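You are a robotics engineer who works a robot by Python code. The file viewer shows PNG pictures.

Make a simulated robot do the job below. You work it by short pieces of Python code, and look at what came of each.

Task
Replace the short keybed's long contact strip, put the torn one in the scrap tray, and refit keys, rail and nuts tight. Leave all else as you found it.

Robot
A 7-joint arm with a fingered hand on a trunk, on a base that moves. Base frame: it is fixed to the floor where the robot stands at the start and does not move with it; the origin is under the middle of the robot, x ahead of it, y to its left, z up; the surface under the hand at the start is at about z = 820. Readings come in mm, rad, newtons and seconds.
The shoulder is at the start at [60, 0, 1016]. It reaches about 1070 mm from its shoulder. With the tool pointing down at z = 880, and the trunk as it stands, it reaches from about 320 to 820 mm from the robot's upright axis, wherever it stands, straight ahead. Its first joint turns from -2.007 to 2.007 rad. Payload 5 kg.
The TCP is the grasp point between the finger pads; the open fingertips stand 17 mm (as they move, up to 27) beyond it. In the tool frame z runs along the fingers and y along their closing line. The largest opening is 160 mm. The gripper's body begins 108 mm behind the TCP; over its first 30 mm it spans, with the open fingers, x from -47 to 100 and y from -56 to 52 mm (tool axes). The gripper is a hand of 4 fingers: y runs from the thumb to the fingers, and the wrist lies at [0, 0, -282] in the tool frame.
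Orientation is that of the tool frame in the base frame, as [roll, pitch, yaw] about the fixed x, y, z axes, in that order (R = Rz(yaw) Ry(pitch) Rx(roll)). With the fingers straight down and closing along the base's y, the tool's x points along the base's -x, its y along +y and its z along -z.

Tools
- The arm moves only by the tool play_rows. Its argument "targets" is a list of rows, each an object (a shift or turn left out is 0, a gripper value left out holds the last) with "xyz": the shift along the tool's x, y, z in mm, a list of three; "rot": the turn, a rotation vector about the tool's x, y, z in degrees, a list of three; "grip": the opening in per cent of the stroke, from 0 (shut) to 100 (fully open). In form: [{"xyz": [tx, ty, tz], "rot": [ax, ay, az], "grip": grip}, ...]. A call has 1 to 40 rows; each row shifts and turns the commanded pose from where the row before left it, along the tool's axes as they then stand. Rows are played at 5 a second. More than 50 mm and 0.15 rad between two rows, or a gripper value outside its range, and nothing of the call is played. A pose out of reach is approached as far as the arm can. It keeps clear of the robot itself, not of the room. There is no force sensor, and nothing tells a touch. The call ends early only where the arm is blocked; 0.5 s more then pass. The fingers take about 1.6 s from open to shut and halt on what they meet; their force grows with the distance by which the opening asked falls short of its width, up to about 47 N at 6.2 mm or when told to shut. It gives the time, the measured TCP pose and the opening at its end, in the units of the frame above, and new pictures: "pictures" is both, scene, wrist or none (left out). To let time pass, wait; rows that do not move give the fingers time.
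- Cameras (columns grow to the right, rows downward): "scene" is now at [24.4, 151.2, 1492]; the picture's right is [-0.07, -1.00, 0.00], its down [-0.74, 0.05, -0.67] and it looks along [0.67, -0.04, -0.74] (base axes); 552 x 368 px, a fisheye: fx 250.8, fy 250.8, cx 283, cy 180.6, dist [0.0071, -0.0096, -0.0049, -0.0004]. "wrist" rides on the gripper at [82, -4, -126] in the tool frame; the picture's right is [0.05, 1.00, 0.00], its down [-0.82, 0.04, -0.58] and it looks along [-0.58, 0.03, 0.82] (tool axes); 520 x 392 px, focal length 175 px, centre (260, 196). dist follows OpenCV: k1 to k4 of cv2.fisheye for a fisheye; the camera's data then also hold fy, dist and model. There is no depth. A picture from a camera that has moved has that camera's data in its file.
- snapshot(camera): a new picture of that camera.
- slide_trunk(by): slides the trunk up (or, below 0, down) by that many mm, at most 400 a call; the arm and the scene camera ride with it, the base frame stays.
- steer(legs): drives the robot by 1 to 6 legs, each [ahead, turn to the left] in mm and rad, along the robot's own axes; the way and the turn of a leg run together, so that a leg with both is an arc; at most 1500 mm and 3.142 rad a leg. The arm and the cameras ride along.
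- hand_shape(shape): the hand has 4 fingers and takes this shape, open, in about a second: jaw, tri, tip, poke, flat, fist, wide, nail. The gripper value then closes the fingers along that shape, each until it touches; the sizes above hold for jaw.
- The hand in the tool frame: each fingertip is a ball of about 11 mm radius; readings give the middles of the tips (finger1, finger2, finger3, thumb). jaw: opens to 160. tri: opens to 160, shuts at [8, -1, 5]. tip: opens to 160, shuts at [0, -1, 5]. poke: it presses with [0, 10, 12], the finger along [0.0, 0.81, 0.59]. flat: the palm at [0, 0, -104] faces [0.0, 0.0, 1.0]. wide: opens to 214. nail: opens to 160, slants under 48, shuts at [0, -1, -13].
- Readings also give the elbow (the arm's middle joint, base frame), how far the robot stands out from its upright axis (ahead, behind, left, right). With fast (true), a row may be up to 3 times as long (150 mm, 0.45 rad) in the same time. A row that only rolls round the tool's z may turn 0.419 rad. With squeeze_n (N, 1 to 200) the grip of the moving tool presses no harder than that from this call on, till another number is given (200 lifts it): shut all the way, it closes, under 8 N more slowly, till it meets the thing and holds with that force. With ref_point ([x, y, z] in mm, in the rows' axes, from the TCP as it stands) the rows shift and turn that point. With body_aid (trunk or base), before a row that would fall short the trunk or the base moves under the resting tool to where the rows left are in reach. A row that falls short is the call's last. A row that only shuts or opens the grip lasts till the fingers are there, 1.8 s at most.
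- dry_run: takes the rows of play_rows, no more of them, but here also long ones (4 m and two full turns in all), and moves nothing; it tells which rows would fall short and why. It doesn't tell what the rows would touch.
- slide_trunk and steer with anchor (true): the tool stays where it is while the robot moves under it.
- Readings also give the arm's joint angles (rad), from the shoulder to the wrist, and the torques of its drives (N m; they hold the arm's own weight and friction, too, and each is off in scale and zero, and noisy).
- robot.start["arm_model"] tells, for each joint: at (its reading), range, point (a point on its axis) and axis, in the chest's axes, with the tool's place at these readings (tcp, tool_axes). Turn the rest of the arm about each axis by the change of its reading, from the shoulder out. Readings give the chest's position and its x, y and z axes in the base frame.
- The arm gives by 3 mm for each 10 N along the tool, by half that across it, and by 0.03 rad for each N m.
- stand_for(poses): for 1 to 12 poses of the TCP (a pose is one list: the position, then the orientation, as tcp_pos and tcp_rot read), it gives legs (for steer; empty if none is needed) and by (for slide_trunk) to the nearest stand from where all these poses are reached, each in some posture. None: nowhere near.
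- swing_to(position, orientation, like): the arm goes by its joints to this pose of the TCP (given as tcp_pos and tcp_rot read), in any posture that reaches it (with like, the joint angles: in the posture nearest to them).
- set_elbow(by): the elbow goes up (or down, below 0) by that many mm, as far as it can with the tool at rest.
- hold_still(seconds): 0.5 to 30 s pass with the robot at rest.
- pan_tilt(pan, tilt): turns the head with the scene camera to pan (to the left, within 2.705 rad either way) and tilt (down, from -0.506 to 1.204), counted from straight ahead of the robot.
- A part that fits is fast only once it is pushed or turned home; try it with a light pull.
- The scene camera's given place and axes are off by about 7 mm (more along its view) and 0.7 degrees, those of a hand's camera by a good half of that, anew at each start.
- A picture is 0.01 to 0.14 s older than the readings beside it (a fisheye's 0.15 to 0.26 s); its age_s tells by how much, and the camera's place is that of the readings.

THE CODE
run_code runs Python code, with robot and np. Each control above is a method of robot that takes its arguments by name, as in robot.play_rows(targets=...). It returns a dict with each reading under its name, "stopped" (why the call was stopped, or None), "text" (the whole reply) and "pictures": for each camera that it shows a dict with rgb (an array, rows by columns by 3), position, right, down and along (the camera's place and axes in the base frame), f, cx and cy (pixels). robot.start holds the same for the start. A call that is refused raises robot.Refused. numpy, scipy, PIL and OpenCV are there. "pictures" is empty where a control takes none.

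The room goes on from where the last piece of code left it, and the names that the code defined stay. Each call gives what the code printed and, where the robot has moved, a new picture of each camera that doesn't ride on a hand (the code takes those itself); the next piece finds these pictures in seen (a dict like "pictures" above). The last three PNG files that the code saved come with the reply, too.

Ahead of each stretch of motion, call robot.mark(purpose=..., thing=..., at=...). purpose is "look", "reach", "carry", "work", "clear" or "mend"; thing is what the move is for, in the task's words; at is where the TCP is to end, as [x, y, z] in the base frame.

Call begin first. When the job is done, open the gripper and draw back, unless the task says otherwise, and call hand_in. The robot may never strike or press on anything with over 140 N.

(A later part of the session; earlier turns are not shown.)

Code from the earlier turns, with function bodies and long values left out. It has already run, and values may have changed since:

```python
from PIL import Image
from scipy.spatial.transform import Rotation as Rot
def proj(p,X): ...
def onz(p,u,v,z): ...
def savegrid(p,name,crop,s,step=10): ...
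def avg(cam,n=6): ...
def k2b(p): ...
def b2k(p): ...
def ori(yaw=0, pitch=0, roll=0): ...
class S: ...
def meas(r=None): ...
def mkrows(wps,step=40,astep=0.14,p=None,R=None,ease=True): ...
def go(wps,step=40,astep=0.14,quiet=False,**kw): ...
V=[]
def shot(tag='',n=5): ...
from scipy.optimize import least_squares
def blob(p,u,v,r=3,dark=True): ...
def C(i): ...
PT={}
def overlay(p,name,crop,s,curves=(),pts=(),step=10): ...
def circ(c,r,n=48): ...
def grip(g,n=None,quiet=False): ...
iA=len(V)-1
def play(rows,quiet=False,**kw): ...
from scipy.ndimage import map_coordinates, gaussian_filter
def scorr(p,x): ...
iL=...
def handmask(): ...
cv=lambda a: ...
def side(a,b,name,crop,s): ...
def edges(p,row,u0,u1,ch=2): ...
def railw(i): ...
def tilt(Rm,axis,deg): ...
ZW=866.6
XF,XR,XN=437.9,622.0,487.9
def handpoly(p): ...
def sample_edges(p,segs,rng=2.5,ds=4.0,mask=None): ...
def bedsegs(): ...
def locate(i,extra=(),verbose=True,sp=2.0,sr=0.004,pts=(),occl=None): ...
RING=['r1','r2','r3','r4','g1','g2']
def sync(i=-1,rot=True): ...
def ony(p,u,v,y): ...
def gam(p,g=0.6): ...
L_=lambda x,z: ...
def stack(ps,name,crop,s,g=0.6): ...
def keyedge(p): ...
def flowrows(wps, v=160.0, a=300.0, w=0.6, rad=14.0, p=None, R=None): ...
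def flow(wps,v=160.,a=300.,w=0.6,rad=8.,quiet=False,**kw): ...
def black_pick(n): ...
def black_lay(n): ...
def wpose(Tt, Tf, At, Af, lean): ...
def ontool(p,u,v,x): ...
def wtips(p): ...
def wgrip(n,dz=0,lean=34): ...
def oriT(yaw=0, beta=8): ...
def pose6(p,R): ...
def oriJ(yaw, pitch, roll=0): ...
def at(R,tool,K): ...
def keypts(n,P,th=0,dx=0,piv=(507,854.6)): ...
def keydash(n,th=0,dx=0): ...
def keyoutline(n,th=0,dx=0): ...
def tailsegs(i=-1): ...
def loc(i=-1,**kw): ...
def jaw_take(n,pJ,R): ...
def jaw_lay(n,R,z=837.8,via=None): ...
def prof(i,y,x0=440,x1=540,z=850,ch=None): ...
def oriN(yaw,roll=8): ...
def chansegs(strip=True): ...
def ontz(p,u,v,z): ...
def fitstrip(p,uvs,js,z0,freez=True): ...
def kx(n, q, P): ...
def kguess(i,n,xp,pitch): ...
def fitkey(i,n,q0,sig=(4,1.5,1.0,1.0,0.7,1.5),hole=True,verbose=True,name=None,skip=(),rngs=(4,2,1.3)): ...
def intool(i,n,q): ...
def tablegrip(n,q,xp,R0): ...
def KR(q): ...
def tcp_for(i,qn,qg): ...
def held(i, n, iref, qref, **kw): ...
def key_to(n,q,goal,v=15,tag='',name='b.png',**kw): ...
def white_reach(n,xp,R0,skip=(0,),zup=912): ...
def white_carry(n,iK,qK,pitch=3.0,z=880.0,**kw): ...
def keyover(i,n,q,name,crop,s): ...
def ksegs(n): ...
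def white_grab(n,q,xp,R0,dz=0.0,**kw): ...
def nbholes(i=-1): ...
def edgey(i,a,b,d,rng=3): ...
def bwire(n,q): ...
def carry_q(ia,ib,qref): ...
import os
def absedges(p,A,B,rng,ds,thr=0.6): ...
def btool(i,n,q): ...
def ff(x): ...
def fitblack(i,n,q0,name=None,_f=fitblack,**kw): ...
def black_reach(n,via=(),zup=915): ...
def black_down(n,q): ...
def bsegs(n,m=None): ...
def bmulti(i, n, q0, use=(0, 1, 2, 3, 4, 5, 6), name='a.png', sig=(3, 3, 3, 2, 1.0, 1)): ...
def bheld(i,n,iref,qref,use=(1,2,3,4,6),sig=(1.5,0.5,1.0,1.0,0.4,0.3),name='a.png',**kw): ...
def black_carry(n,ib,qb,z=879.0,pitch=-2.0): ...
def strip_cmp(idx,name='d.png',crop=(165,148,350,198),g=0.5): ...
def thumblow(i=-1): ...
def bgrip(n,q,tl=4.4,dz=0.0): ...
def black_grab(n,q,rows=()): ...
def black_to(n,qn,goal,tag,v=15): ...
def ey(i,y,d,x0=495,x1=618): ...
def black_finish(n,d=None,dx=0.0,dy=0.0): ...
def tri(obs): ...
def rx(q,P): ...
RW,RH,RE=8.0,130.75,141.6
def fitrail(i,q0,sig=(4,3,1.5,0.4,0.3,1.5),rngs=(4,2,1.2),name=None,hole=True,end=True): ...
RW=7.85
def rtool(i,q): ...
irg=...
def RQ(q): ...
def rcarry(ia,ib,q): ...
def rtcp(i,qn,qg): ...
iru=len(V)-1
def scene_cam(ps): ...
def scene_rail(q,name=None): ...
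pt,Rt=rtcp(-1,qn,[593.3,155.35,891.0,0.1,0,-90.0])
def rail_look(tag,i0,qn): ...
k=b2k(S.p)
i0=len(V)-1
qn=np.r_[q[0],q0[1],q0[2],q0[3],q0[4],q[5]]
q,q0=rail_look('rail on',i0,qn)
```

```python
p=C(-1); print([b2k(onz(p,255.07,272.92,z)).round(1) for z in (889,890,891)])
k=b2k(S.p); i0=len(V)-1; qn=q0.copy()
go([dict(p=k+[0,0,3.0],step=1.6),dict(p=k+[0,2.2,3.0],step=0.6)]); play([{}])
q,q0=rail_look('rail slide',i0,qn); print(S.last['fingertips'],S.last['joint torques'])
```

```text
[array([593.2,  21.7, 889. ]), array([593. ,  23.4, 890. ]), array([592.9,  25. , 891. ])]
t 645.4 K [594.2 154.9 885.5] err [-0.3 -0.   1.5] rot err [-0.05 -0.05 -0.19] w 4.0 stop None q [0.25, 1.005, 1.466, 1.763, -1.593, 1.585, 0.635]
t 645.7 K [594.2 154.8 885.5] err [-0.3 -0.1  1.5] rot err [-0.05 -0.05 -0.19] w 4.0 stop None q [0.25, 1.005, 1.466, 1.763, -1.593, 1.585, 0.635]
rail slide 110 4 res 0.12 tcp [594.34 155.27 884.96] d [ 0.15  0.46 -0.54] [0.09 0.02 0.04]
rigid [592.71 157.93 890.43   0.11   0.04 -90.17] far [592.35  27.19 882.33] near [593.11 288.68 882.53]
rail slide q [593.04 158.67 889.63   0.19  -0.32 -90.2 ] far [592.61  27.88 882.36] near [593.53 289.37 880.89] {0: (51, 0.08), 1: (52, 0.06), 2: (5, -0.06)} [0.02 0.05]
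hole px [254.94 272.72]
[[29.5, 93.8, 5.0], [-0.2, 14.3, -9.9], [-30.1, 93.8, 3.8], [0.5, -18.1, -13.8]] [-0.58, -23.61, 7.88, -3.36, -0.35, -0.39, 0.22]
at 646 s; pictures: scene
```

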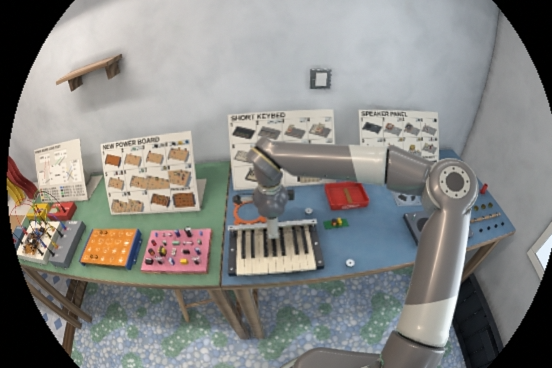

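```python
k=b2k(S.p); i0=len(V)-1; qn=q0.copy()
go([dict(p=k+[0,0,-3.0],step=1.0)])
q,q0=rail_look('rail on2',i0,qn); print(S.last['fingertips'],S.last['joint torques']); side(V[-2],V[-1],'a.png',(235,235,275,290),12)
```

```text
t 646.6 K [594.7 155.9 880.3] err [ 0.2  1.  -0.7] rot err [-0.05 -0.05 -0.19] w 4.0 stop None q [0.248, 1.009, 1.461, 1.766, -1.595, 1.578, 0.641]
rail on2 116 4 res 0.18 tcp [594.19 155.47 881.27] d [-0.5  -0.44  0.97] [0.11 0.07 0.07]
rigid [592.57 158.13 886.74   0.06   0.06 -90.14] far [592.25  27.38 878.61] near [592.9  288.88 878.88]
rail on2 q [592.89 158.96 885.97   0.16  -0.32 -90.17] far [592.52  28.17 878.7 ] near [593.3  289.66 877.24] {0: (51, 0.09), 1: (53, 0.06), 2: (6, -0.06)} [0.03 0.03]
hole px [254.94 272.74]
[[29.5, 93.8, 5.0], [-0.2, 14.3, -9.9], [-30.1, 93.8, 3.8], [0.5, -18.1, -13.8]] [-0.85, -22.34, 8.09, -3.74, -0.51, -0.44, 0.22]
at 647 s; pictures: scene, a.png
```

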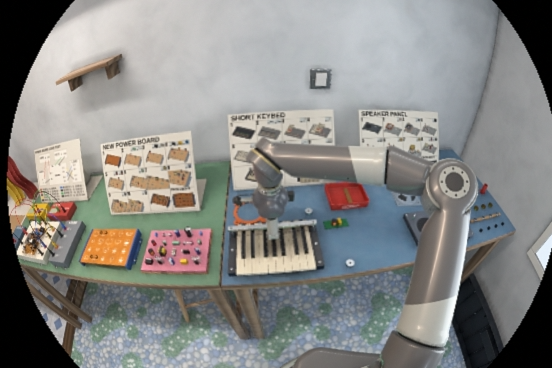

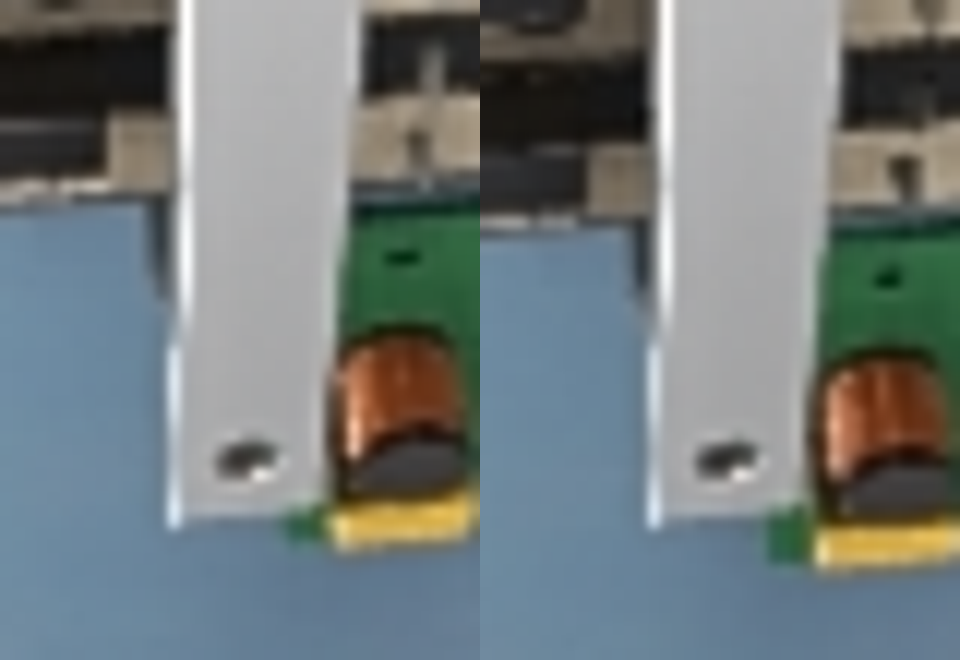

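```python
k=b2k(S.p)
go([dict(p=k+[0,0,-3.4],step=1.2)])
robot.mark(purpose='clear',thing='rail',at=list(k2b([594,155,900])))
grip(14); play([{}],quiet=True)
shot('rail fitted',6); locate(-1,pts=RING); q=fitrail(-1,[592.6,155.3,875,0,0,-90],sig=(1,1,1.5,0.5,0.3,1),hole=False,name='a.png')
Image.fromarray(V[-1]['rgb']).resize((1040,784),Image.BICUBIC).save('b.png'); scene_rail(np.array([592.6,155.3,875,0,0,-90]),'c.png')
```

```text
t 647.5 K [594.4 156.  878.1] err [-0.1  1.1  0.5] rot err [-0.05 -0.05 -0.19] w 4.0 stop None q [0.244, 1.012, 1.456, 1.768, -1.597, 1.573, 0.646]
t 649.0 K [594.4 156.4 878.3] err [-0.   1.5  0.7] rot err [-0.05 -0.05 -0.19] w 22.1 stop None q [0.244, 1.012, 1.457, 1.768, -1.597, 1.573, 0.646]
   tips [-0.2, 21.3, -10.8] [0.4, -24.2, -13.7] tq [-0.41, -23.0, 8.12, -2.85, -0.49, -0.26, 0.25]
rail fitted 117 4 res 0.12 tcp [594.61 155.84 877.95] d [ 0.16 -0.58 -0.25] [0.12 0.03 0.06]
rail fitted q [592.3  159.35 875.69   0.12  -0.54 -89.96] far [592.4   28.53 868.93] near [592.23 290.01 866.46] {0: (60, 0.05), 1: (60, 0.04), 2: (5, -0.1)} 
keys 269.47 40.2 mid 154.84 rail ends 296.08 12.21 mid 154.14 len 283.9 => rail centre 154.51 left hole [580.3 283.2 875. ]
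at 649 s; pictures: scene, a.png, b.png, c.png
```

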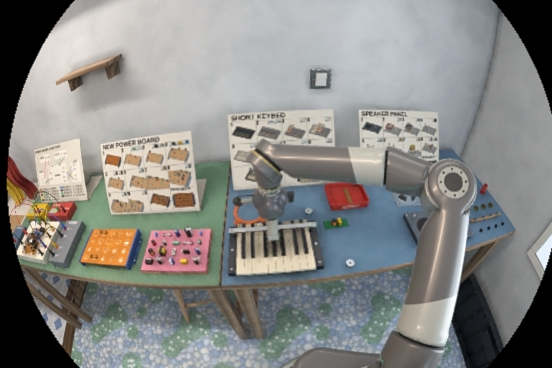

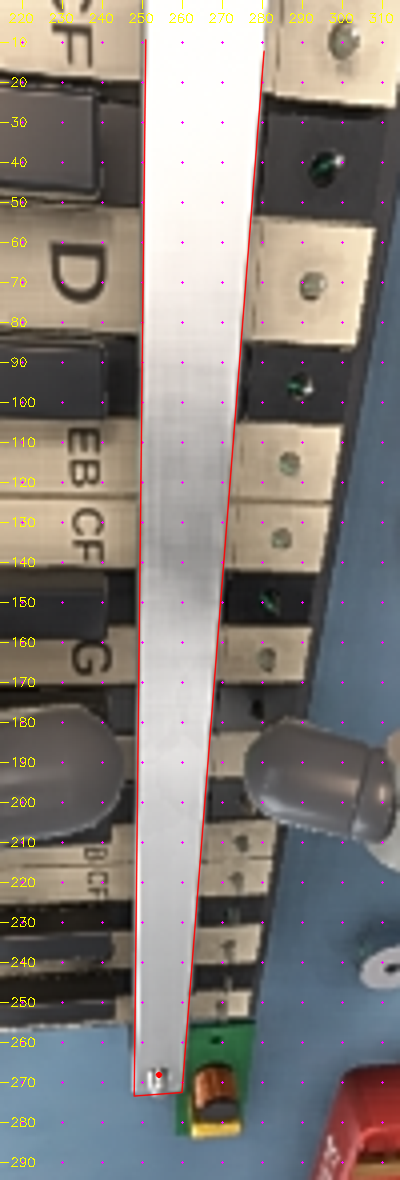

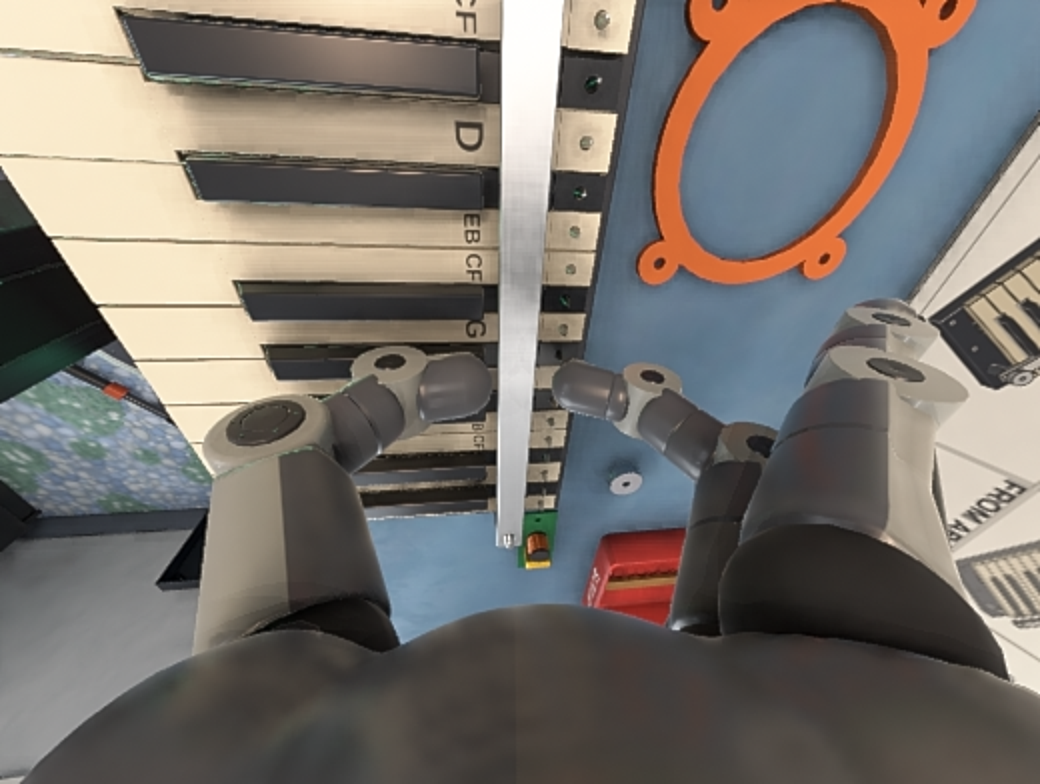

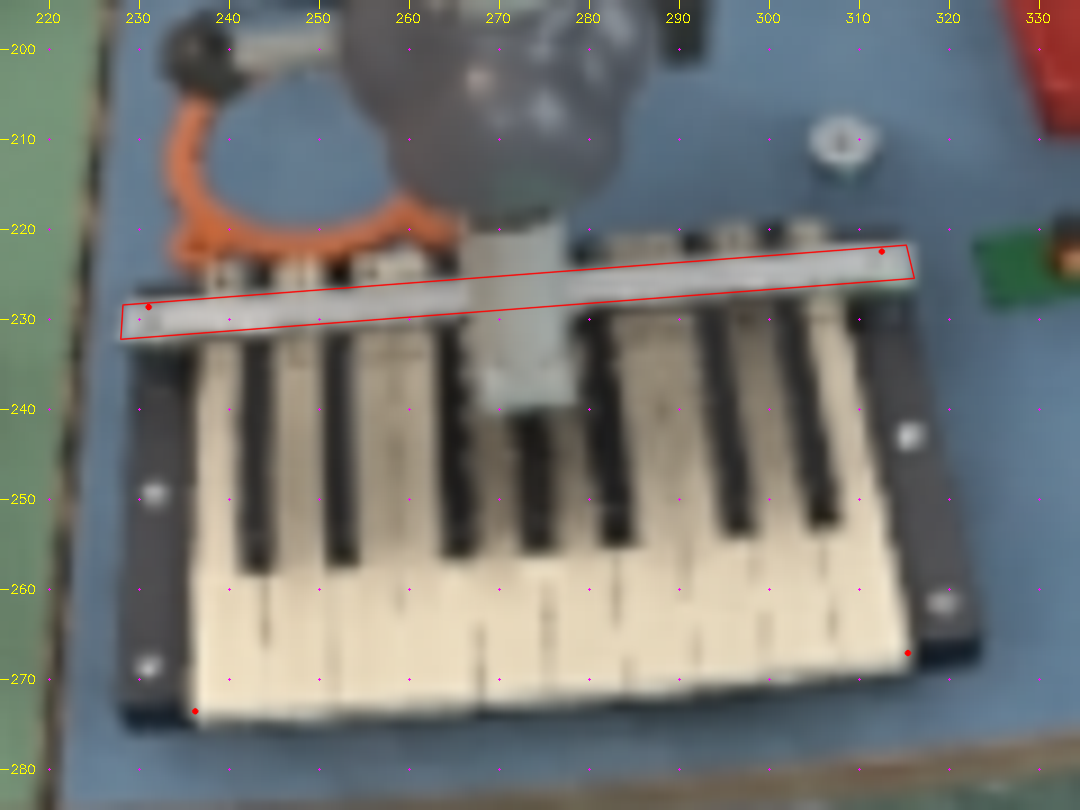

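```python
import linecache,re
ks=sorted([k for k in linecache.cache if re.fullmatch(r'code\d+',k)],key=lambda s:int(s[4:]))
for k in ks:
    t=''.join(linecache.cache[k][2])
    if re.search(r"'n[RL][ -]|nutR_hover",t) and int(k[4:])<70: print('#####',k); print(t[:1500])
for i in range(3,33): print(i,V[i]['tag'],b2k(C(i)['tp']).round(1),round(np.degrees(np.arctan2(*b2k(C(i)['tR'][:,1])[[1,0]]))-90,1),V[i]['tips'][[1,3]].tolist())
```

```text
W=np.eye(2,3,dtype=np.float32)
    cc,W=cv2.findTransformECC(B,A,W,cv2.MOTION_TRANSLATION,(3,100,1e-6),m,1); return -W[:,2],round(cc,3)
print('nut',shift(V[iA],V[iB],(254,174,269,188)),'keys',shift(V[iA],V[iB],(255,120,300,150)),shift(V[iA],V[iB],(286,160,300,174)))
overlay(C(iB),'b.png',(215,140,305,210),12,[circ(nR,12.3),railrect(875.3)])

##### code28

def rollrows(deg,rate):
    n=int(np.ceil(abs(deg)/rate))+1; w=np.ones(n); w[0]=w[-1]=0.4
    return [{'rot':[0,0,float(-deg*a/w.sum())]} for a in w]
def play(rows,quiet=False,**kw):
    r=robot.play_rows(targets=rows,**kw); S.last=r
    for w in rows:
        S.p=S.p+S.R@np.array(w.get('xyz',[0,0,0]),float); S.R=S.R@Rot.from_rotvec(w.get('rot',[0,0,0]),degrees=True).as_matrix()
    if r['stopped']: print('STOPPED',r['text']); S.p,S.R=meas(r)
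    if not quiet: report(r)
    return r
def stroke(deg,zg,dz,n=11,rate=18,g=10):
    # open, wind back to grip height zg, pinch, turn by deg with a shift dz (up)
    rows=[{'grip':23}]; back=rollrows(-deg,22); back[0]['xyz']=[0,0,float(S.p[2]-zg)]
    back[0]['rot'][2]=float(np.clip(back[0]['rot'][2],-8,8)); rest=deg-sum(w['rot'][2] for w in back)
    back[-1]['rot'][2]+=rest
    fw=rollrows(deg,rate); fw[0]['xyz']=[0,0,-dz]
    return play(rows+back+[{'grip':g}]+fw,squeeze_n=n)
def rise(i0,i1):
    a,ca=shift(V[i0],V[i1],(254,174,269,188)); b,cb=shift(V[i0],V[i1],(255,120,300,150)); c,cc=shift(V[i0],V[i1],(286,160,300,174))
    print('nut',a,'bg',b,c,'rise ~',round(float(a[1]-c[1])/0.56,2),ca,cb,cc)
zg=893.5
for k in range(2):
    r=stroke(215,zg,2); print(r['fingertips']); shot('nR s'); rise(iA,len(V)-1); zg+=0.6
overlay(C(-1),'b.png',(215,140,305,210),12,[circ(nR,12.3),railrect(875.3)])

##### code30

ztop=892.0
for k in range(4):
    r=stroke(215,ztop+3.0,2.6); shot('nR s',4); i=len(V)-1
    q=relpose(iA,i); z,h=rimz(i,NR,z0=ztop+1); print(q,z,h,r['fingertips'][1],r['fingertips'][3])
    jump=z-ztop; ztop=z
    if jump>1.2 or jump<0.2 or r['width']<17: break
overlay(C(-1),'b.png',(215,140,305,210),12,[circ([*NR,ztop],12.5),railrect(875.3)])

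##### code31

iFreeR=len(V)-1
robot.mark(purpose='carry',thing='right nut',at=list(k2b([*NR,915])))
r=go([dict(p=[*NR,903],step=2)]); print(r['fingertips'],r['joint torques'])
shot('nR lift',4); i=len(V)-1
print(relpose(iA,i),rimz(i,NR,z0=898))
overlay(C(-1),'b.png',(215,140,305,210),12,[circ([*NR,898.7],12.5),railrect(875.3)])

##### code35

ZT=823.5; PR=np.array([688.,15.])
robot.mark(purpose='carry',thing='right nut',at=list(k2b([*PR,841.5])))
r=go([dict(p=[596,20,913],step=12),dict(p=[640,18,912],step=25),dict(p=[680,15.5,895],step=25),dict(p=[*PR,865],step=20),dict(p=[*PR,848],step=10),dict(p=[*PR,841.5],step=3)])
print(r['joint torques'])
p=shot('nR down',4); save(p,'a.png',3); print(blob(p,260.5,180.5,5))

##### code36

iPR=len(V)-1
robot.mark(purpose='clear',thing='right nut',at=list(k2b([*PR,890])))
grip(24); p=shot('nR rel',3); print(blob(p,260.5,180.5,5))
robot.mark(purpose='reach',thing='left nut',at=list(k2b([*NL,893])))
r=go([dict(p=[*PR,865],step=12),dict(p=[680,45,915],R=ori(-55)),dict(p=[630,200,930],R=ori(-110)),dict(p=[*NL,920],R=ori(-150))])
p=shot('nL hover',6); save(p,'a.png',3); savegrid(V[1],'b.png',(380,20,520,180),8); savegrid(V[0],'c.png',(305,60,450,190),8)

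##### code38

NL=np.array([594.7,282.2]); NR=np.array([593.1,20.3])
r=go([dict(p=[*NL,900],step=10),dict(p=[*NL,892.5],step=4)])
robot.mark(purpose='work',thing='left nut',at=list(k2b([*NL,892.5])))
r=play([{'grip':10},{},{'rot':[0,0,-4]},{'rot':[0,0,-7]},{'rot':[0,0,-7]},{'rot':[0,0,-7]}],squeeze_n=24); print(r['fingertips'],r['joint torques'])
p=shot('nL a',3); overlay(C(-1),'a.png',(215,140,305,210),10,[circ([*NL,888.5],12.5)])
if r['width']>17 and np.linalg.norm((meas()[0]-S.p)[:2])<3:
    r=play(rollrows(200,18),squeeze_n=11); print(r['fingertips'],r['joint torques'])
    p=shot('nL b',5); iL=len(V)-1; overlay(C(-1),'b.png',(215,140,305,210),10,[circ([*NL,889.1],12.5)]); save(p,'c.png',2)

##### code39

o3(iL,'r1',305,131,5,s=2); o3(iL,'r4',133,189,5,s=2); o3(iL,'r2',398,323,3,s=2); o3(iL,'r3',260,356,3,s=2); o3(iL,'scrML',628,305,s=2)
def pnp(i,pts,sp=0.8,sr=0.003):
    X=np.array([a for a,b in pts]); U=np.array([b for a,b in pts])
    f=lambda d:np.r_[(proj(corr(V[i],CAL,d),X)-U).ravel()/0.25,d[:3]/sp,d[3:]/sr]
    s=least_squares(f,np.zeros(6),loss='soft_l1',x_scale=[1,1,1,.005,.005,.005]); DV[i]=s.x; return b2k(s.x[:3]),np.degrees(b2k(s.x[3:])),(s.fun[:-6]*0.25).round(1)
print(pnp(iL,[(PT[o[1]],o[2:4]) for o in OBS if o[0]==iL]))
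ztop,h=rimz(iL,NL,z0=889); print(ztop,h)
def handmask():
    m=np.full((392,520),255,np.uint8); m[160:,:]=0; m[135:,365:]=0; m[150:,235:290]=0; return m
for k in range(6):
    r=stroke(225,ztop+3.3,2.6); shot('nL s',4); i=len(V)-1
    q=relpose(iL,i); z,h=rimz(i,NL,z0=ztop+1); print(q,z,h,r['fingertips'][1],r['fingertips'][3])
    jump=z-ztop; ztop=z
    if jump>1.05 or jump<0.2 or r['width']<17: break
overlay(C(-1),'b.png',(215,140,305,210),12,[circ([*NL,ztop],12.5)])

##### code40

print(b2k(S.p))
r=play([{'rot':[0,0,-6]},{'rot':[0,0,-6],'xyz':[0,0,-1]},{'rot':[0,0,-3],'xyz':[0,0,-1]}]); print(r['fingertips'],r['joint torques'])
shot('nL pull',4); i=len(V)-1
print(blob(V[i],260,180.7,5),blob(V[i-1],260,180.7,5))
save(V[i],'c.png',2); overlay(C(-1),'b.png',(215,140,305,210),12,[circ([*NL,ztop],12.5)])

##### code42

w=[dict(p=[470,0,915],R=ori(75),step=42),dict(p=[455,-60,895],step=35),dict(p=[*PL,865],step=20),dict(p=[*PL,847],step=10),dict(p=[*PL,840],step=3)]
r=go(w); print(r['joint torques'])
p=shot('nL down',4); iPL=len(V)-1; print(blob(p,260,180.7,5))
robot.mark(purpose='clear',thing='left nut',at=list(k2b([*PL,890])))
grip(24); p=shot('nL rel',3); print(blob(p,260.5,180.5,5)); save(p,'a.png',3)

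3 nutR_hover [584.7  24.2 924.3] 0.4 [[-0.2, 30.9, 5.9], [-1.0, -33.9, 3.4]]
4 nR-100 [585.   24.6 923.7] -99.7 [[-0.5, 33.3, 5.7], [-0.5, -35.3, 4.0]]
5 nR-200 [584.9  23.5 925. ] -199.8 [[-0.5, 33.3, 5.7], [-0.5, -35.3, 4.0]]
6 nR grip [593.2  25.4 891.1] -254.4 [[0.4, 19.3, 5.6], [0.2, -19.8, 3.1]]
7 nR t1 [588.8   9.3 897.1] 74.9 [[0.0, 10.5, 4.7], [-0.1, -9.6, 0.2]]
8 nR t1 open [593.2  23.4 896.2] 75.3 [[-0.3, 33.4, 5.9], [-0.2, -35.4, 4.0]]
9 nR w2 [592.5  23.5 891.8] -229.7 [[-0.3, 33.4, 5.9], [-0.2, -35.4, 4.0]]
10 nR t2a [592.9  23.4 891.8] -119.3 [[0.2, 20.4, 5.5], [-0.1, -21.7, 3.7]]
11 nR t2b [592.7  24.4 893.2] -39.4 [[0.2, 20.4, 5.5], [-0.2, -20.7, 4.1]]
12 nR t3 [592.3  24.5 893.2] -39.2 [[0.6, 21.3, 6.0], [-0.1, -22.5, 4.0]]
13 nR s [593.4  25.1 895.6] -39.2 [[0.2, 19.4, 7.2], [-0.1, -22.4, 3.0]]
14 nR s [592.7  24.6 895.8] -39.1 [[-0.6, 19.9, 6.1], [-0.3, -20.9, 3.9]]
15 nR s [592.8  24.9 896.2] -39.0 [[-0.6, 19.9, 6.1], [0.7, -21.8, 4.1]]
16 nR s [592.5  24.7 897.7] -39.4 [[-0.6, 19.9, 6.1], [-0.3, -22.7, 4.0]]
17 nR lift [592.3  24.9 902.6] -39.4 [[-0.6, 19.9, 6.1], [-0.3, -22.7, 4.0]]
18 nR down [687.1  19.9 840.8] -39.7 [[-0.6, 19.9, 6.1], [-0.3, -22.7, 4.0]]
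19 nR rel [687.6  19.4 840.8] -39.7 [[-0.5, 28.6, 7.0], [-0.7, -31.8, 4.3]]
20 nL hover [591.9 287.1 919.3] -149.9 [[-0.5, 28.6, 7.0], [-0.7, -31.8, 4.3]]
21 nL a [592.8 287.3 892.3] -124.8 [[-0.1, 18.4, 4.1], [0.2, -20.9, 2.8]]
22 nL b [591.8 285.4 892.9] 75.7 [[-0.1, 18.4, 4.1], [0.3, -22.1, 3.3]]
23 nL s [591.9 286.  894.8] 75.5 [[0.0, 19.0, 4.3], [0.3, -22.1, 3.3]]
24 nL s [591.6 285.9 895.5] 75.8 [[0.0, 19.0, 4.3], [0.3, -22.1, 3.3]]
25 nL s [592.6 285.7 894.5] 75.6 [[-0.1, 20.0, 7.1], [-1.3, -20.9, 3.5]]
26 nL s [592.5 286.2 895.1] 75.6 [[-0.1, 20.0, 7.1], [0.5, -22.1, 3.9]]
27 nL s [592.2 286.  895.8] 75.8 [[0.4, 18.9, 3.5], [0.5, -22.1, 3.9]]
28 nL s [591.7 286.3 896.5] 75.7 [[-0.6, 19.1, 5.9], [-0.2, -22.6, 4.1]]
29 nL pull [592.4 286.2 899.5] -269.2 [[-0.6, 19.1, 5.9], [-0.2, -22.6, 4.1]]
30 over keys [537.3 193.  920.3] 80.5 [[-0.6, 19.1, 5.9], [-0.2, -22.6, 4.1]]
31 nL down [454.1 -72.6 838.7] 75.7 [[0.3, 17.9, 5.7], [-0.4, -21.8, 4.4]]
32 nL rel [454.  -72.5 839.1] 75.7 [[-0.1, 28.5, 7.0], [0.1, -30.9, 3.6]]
at 649 s; pictures: none, as the robot has not moved
```

```python
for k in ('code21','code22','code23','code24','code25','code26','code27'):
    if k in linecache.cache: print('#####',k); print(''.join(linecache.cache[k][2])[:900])
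ims=[]
for i in (6,7,8,11,17,19):
    savegrid(gam(V[i],0.9),'t.png',(215,140,305,215),5); ims.append(np.array(Image.open('t.png')))
Image.fromarray(np.vstack([np.hstack(ims[:3]),np.hstack(ims[3:])])).save('a.png'); os.remove('t.png')
Image.fromarray(np.hstack([V[11]['rgb'],V[22]['rgb']])).save('b.png')
```

```text
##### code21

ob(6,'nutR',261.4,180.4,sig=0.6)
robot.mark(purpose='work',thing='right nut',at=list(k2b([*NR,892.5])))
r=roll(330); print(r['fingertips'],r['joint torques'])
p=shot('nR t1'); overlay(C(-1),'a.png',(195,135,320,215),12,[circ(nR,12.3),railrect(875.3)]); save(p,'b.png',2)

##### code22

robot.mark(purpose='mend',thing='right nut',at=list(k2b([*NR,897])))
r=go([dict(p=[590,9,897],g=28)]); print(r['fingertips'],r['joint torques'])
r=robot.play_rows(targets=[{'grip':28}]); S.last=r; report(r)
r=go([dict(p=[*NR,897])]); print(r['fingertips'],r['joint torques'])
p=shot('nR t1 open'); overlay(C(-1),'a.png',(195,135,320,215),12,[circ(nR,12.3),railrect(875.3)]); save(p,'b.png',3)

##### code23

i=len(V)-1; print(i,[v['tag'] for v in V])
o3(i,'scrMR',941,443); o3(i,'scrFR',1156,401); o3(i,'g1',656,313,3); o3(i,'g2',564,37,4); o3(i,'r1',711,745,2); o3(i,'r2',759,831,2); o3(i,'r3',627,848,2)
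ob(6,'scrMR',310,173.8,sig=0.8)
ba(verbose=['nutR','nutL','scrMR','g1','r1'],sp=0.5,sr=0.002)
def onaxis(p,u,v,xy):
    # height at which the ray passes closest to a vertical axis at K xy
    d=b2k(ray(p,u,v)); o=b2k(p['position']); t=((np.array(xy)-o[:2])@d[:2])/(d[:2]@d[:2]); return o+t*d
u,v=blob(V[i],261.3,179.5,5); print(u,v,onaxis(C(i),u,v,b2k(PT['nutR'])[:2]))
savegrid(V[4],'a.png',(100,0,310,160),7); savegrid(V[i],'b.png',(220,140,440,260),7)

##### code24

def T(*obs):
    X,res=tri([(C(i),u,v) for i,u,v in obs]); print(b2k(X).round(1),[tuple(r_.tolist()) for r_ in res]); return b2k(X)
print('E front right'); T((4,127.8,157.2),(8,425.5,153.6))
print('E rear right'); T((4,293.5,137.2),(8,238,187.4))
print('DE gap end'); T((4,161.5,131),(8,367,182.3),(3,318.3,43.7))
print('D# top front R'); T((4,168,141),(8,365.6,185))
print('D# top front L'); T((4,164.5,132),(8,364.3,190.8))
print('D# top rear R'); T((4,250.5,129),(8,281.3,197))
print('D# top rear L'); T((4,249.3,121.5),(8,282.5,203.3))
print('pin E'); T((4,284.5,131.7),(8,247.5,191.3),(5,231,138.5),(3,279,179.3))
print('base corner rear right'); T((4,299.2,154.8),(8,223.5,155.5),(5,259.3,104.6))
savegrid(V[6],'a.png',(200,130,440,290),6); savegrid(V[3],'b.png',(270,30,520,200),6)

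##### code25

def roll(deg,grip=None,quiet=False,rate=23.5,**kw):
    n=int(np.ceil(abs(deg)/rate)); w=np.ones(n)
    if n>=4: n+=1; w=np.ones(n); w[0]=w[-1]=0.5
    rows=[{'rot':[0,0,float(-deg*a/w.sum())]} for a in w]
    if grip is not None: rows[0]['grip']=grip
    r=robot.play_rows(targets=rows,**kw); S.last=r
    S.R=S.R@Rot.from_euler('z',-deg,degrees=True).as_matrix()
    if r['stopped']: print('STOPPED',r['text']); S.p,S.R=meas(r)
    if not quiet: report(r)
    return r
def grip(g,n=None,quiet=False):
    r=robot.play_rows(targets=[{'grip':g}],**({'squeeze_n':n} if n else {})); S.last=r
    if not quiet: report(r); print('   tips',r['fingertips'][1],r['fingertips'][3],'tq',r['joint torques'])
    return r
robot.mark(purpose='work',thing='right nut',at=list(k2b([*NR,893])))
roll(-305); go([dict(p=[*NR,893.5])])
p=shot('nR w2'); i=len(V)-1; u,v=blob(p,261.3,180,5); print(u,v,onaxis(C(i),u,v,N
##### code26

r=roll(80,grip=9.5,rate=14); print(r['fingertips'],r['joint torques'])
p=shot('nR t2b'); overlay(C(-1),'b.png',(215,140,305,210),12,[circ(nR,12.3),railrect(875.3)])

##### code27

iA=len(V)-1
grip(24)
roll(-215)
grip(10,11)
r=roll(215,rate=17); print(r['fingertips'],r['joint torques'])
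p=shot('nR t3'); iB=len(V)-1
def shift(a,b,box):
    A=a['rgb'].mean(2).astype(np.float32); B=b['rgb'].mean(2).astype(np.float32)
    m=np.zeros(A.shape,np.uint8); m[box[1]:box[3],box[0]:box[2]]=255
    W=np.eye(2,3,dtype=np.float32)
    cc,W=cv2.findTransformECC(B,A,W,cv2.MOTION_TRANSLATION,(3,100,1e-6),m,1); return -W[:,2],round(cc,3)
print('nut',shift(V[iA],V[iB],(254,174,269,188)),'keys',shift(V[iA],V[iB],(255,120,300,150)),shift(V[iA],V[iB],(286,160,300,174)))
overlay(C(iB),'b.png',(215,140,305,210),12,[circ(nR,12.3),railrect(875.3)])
at 649 s; pictures: a.png, b.png
```

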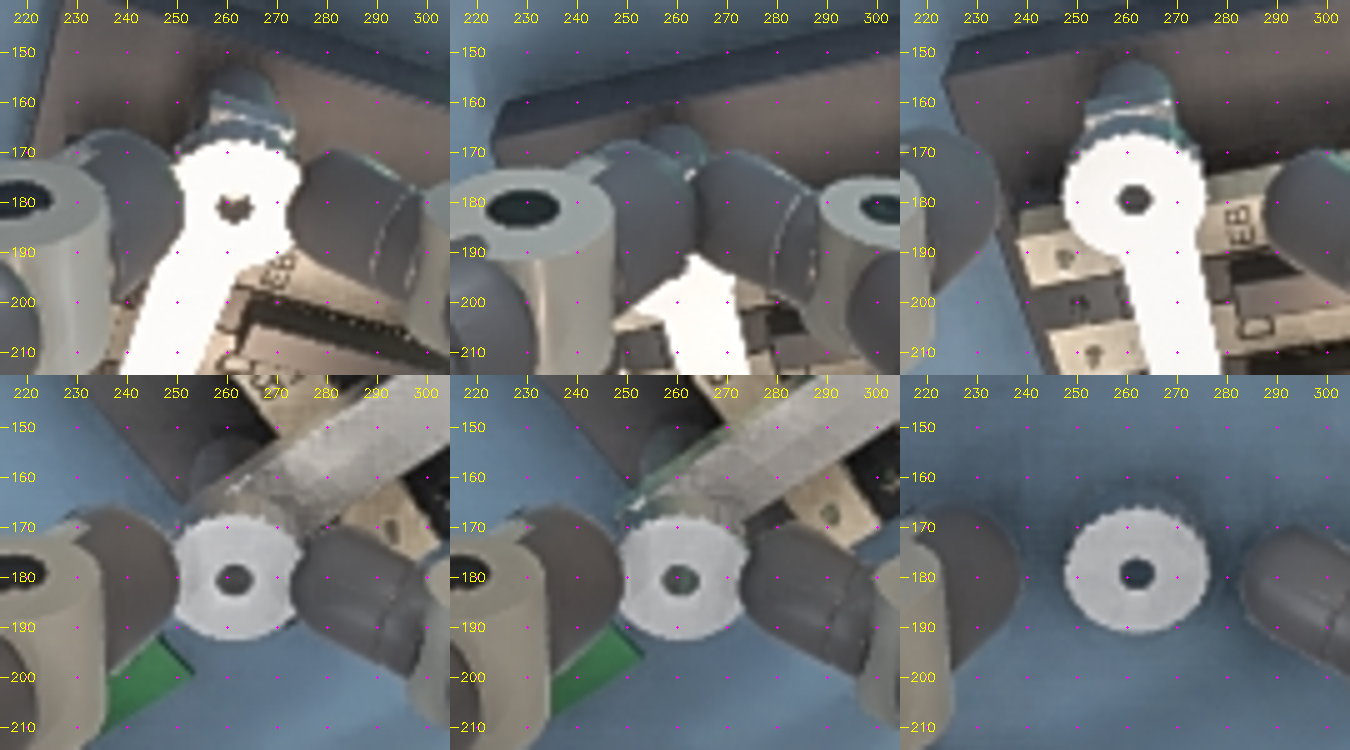

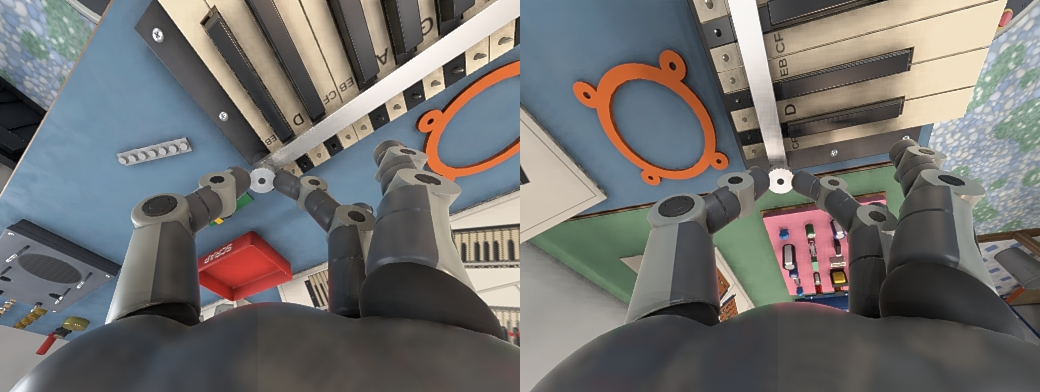

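```python
def nutfit(i,c0,r=12.5,zs=2.0,arcs=((-60,60),),name=None,verbose=True):
    # top face of a level nut: centre from the hole, height from the rim (arcs in degrees from the picture's down direction)
    p=C(i); c=np.array(c0,float); g=p['rgb'][...,0].astype(float)
    for it in range(2):
        u=np.array(blob(p,*proj(p,k2b(c)),5)); c=b2k(onz(p,*u,c[2])); U=[]
        d0=b2k(onz(p,u[0],u[1]+5,c[2]))-c; a0=np.arctan2(d0[1],d0[0])
        for lo,hi in arcs:
            for a in np.radians(np.arange(lo,hi+1,4)):
                e=np.array([np.cos(a0+a),np.sin(a0+a),0]); rs=np.arange(r-3,r+3,0.05); uv=proj(p,k2b(c+np.outer(rs,e)))
                pr=map_coordinates(g,uv[:,::-1].T,order=3); d=-np.gradient(gaussian_filter(pr,8)); k=np.argmax(d[10:-10])+10
                if d[k]>0.4: U.append(uv[k])
        f=lambda z:np.r_[[(np.linalg.norm(onz(p,*w,z[0])-onz(p,*u,z[0]))-r)/0.25 for w in U],(z[0]-c0[2])/zs]
        z=least_squares(f,[c[2]],loss='soft_l1').x[0]; c=b2k(onz(p,*u,z))
    rr=np.mean([np.linalg.norm(onz(p,*w,c0[2])-onz(p,*u,c0[2])) for w in U])
    if verbose: print(V[i]['tag'],'hole px',u.round(2),'fit',c.round(2),'in tool',(p['tR'].T@(k2b(c)-p['tp'])).round(2),'| at z0',b2k(onz(p,*u,c0[2])).round(2),'r',round(rr,2),len(U))
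    if name: overlay(p,name,(215,140,305,210),10,[circ(c,r)])
    return c,u
for i,c0 in ((11,[592.9,24.4,889]),(16,[592.9,24.4,893]),(17,[592.9,24.4,898.3]),(18,[687.3,19.7,836]),(19,[687.3,19.7,835.1]),(31,[454,-72.5,835.1]),(32,[454,-72.5,835.1])): nutfit(i,c0,arcs=((-40,40),))
S.p,S.R=meas(); k=b2k(S.p)
flow([dict(p=[k[0],k[1],915])],v=110,a=250,quiet=True)
PRt=np.array([688.3,19.5,839.4])
robot.mark(purpose='reach',thing='right nut',at=list(k2b(PRt)))
S.last=robot.hand_shape(shape='tip')
flow([dict(p=[PRt[0]-10,PRt[1]+15,912],R=ori(-40),g=25),dict(p=[*PRt[:2],890]),dict(p=PRt+[0,0,20],v=60)],v=130,a=220,w=0.6,rad=12)
shot('nR t pre',6); c,u=nutfit(-1,[688.3,19.5,835.1],arcs=((-100,100),),name='a.png'); print(S.last['fingertips'])
```

```text
Traceback (most recent call last):
  File "code241", line 18, in <module>
    for i,c0 in ((11,[592.9,24.4,889]),(16,[592.9,24.4,893]),(17,[592.9,24.4,898.3]),(18,[687.3,19.7,836]),(19,[687.3,19.7,835.1]),(31,[454,-72.5,835.1]),(32,[454,-72.5,835.1])): nutfit(i,c0,arcs=((-40,40),))
                                                                                                                                                                                   ~~~~~~^^^^^^^^^^^^^^^^^^^^^^^
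  File "code241", line 5, in nutfit
    u=np.array(blob(p,*proj(p,k2b(c)),5)); c=b2k(onz(p,*u,c[2])); U=[]
               ~~~~^^^^^^^^^^^^^^^^^^^^^
  File "code11", line 10, in blob
    w=np.clip(a-(np.percentile(a,30)*0.7+0.3*a.max()),0,None); u,v=(U*w).sum()/w.sum(),(W*w).sum()/w.sum()
                 ~~~~~~~~~~~~~^^^^^^
IndexError: index -1 is out of bounds for axis 0 with size 0
at 649 s; pictures: none, as the robot has not moved
```

```python
for i,c0 in ((11,[592.9,24.4,889]),(16,[592.9,24.4,893]),(17,[592.9,24.4,898.3]),(18,[687.3,19.7,836]),(19,[687.3,19.7,835.1]),(31,[454,-72.5,835.1]),(32,[454,-72.5,835.1])):
    print(i,proj(C(i),k2b(np.array(c0,float))).round(1))
    try: nutfit(i,np.array(c0,float),arcs=((-40,40),))
    except Exception as e: print('  ',repr(e))
```

```text
11 [-9.36e+09  1.74e+11]
   IndexError('index -1 is out of bounds for axis 0 with size 0')
16 [-9.39e+09  1.74e+11]
   IndexError('index -1 is out of bounds for axis 0 with size 0')
17 [-9.39e+09  1.75e+11]
   IndexError('index -1 is out of bounds for axis 0 with size 0')
18 [-9.33e+09  1.82e+11]
   IndexError('index -1 is out of bounds for axis 0 with size 0')
19 [-9.32e+09  1.81e+11]
   IndexError('index -1 is out of bounds for axis 0 with size 0')
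31 [8.76e+09 1.49e+11]
   IndexError('index -1 is out of bounds for axis 0 with size 0')
32 [8.74e+09 1.49e+11]
   IndexError('index -1 is out of bounds for axis 0 with size 0')
at 649 s; pictures: none, as the robot has not moved
```

```python
c0=np.array([81.7,-4.4,-125.6])
print(b2k(C(-1)['position']).round(2))
for i_,g_ in ((11,[592.9,24.4,889]),(16,[592.9,24.4,893]),(17,[592.9,24.4,898.3]),(18,[687.3,19.7,836]),(19,[687.3,19.7,835.1]),(22,[592.7,286.3,889]),(28,[592.7,286.3,892.6]),(31,[454,-72.5,835.1]),(32,[454,-72.5,835.1])):
    nutfit(i_,np.array(g_,float),arcs=((-40,40),))
print(iA,iL)
```

```text
[ 576.05  233.08 1005.03]
nR t2b hole px [261.47 180.57] fit [591.84  25.5  891.52] in tool [1.37 0.34 1.68] | at z0 [593.05  24.62 889.  ] r 12.75 21
nR s hole px [260.68 180.66] fit [592.43  24.42 893.63] in tool [-0.18 -0.25  4.1 ] | at z0 [592.73  24.2  893.  ] r 12.56 21
nR lift hole px [260.64 180.66] fit [592.32  24.51 898.46] in tool [-0.22 -0.28  4.16] | at z0 [592.39  24.46 898.3 ] r 12.51 21
nR down hole px [260.66 180.64] fit [687.03  19.54 836.7 ] in tool [-0.17 -0.27  4.1 ] | at z0 [687.36  19.3  836.  ] r 12.56 21
nR rel hole px [261.94 179.36] fit [688.65  19.68 833.58] in tool [-0.63  0.9   7.22] | at z0 [687.94  20.2  835.1 ] r 12.34 21
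nL b hole px [260.08 181.19] fit [592.55 285.11 890.22] in tool [ 0.12 -0.79  2.65] | at z0 [592.7  285.82 889.  ] r 12.63 21
nL s hole px [260.04 180.75] fit [591.93 283.54 897.33] in tool [ 2.62 -0.94 -0.85] | at z0 [592.49 286.28 892.6 ] r 12.99 21
nL down hole px [259.89 180.71] fit [454.19 -76.58 841.6 ] in tool [ 3.86 -1.12 -2.89] | at z0 [454.98 -72.85 835.1 ] r 13.18 21
nL rel hole px [260.04 180.28] fit [454.56 -73.72 836.39] in tool [ 0.99 -0.86  2.72] | at z0 [454.72 -72.98 835.1 ] r 12.64 21
11 22
at 649 s; pictures: none, as the robot has not moved
```

```python
S.p,S.R=meas(); k=b2k(S.p)
robot.mark(purpose='clear',thing='rail',at=list(k2b([k[0],k[1],915])))
flow([dict(p=[k[0],k[1],915])],v=110,a=250,quiet=True)
PRt=np.array([688.2,19.8,839.4])
robot.mark(purpose='reach',thing='right nut',at=list(k2b(PRt)))
S.last=robot.hand_shape(shape='tip')
flow([dict(p=[PRt[0]-10,PRt[1]+15,912],R=ori(-40),g=25),dict(p=[*PRt[:2],890]),dict(p=PRt+[0,0,20],v=60)],v=130,a=220,w=0.6,rad=12)
shot('nR t pre',6); cn,un=nutfit(-1,np.array([688.3,19.5,835.1]),arcs=((-100,100),),name='a.png'); print(S.last['fingertips'])
```

```text
t 655.3 K [687.   19.  857.7] err [-1.2 -0.8 -1.7] rot err [-0.13  0.26  0.08] w 40.8 stop None q [0.283, 1.101, 1.309, 1.408, -1.58, 1.705, -0.721]
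nR t pre hole px [262.47 170.03] fit [687.22  20.56 835.28] in tool [ 0.82  1.45 22.41] | at z0 [687.29  20.5  835.1 ] r 12.52 51
[[30.0, 125.9, -15.4], [0.4, 29.7, 6.0], [-30.1, 125.0, -14.6], [0.4, -32.5, 3.6]]
at 655 s; pictures: scene, a.png
```

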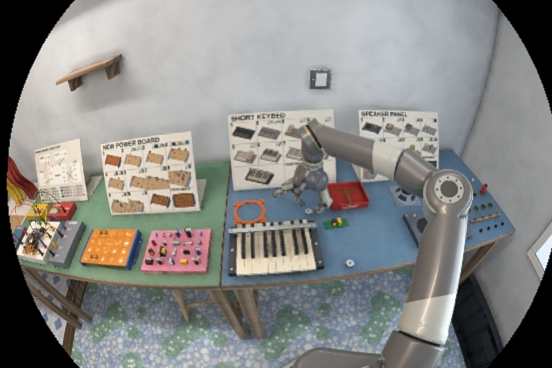

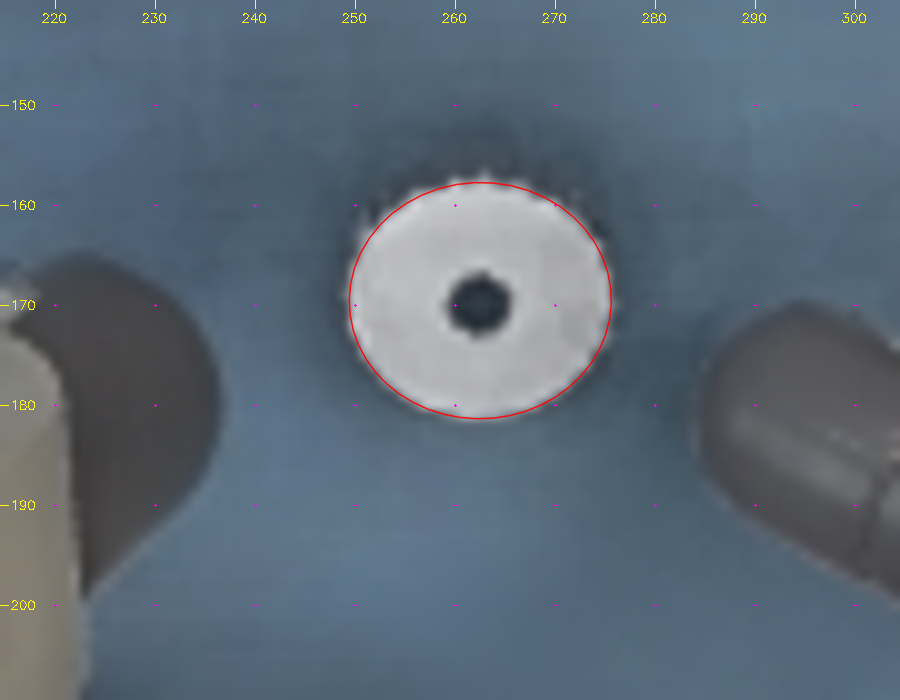

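```python
def nut_grab(tag,cn,R):
    sync(-1,rot=True); pt=at(R,[0,-0.3,3.7],cn)
    flow([dict(p=pt,R=R)],v=30,a=100)
    shot(tag+' t open',6); c1,u1=nutfit(-1,np.array(cn),arcs=((-100,100),)); p=C(-1); t=p['tR'].T@(k2b(c1)-p['tp'])
    rows=[]
    if abs(t[0])>0.9 or abs(t[2]-3.9)>1.3:
        sync(-1,rot=False); rows,_,_=mkrows([dict(p=at(S.R,[0,t[1],3.9],c1))]); print('correct',rows)
    play(rows+[{'grip':10}]+[{}]*2,squeeze_n=11)
    shot(tag+' t grip',5); c2,u2=nutfit(-1,c1,arcs=((-40,40),(140,220)),zs=0.7)
    k=b2k(S.p); flow([dict(p=k+[0,0,22])],v=45,a=120)
    shot(tag+' t up',6); c3,u3=nutfit(-1,c2+b2k(C(-1)['tp']-C(-2)['tp']),arcs=((-40,40),(140,220)),zs=1.0,name='a.png'); print(S.last['fingertips'])
    p=C(-1); return p['tR'].T@(k2b(c3)-p['tp'])
robot.mark(purpose='reach',thing='right nut',at=list(k2b([687.3,20.7,839])))
tn=nut_grab('nR',cn,ori(-40)); print(tn)
```

```text
t 656.5 K [686.8  21.7 841.1] err [-0.6  0.9  2.1] rot err [-0.41 -0.26  0.08] w 40.8 stop None q [0.286, 1.119, 1.299, 1.433, -1.587, 1.663, -0.686]
nR t open hole px [261.22 179.58] fit [686.99  21.83 835.43] in tool [0.02 0.22 5.67] | at z0 [687.06  21.78 835.28] r 12.52 51
correct [{'xyz': [-0.02578675484055967, -0.014649902063907904, 1.7655213489525754], 'rot': [0.0, 0.0, 0.0]}]
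t 658.2 K [687.1  20.4 838.5] err [ 0.3 -1.2 -0.8] rot err [-0.41 -0.26  0.08] w 23.1 stop None q [0.284, 1.121, 1.297, 1.433, -1.588, 1.662, -0.684]
nR t grip hole px [259.08 180.35] fit [685.78  19.36 834.94] in tool [ 0.38 -1.67  3.56] | at z0 [685.54  19.54 835.43] r 12.43 42
t 659.7 K [688.5  20.6 860.5] err [ 1.6 -1.1 -0.8] rot err [-0.32 -0.33  0.08] w 16.4 stop None q [0.284, 1.105, 1.318, 1.412, -1.592, 1.705, -0.714]
nR t up hole px [259.11 180.76] fit [687.37  19.35 857.12] in tool [ 0.08 -1.63  3.38] | at z0 [687.46  19.29 856.94] r 11.97 17
[[29.6, 123.0, -14.4], [-0.5, 18.2, 6.1], [-29.7, 124.9, -14.6], [-0.4, -19.8, 4.0]]
[ 0.08 -1.63  3.38]
at 660 s; pictures: scene, a.png
```

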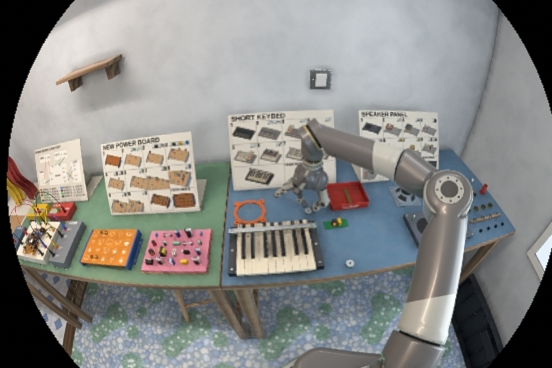

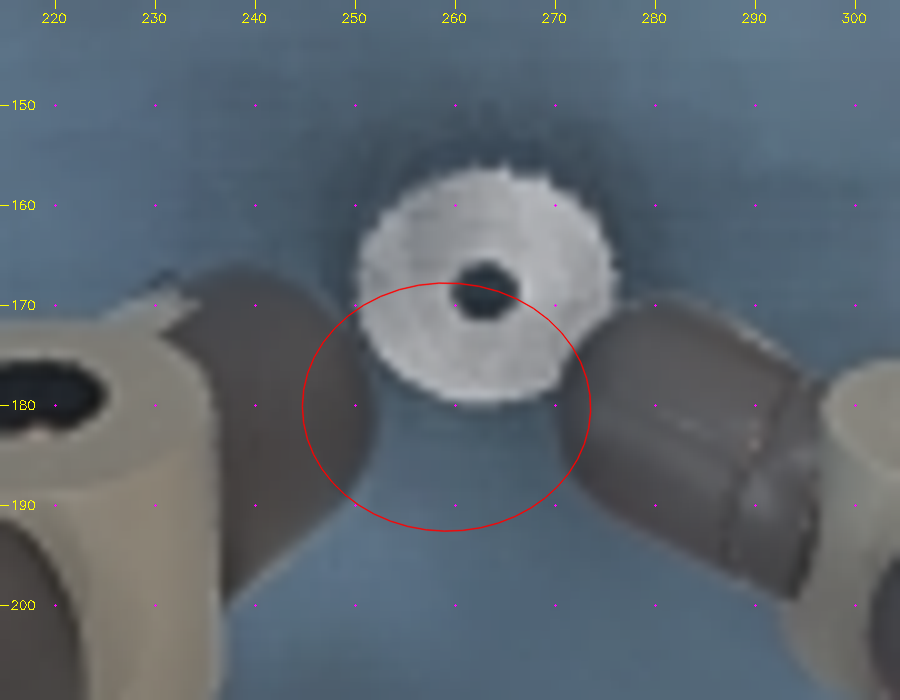

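```python
ims=[]
for i_ in (-3,-2,18,31):
    savegrid(gam(V[i_],0.7),'t.png',(225,155,295,205),9); ims.append(np.array(Image.open('t.png'))); print(V[i_]['tag'],V[i_]['tips'][[1,3]].tolist())
Image.fromarray(np.vstack([np.hstack(ims[:2]),np.hstack(ims[2:])])).save('a.png'); os.remove('t.png')
cn,un=nutfit(-1,np.array([687,22,835.1]),arcs=((60,300),))
```

```text
nR t open [[0.4, 29.7, 6.0], [0.4, -32.5, 3.6]]
nR t grip [[0.0, 19.7, 4.9], [-0.3, -24.4, 3.9]]
nR down [[-0.6, 19.9, 6.1], [-0.3, -22.7, 4.0]]
nL down [[0.3, 17.9, 5.7], [-0.4, -21.8, 4.4]]
nR t up hole px [263.02 168.77] fit [689.2   22.54 835.52] in tool [ 0.89  2.   24.97] | at z0 [689.38  22.42 835.1 ] r 12.47 61
at 660 s; pictures: a.png
```

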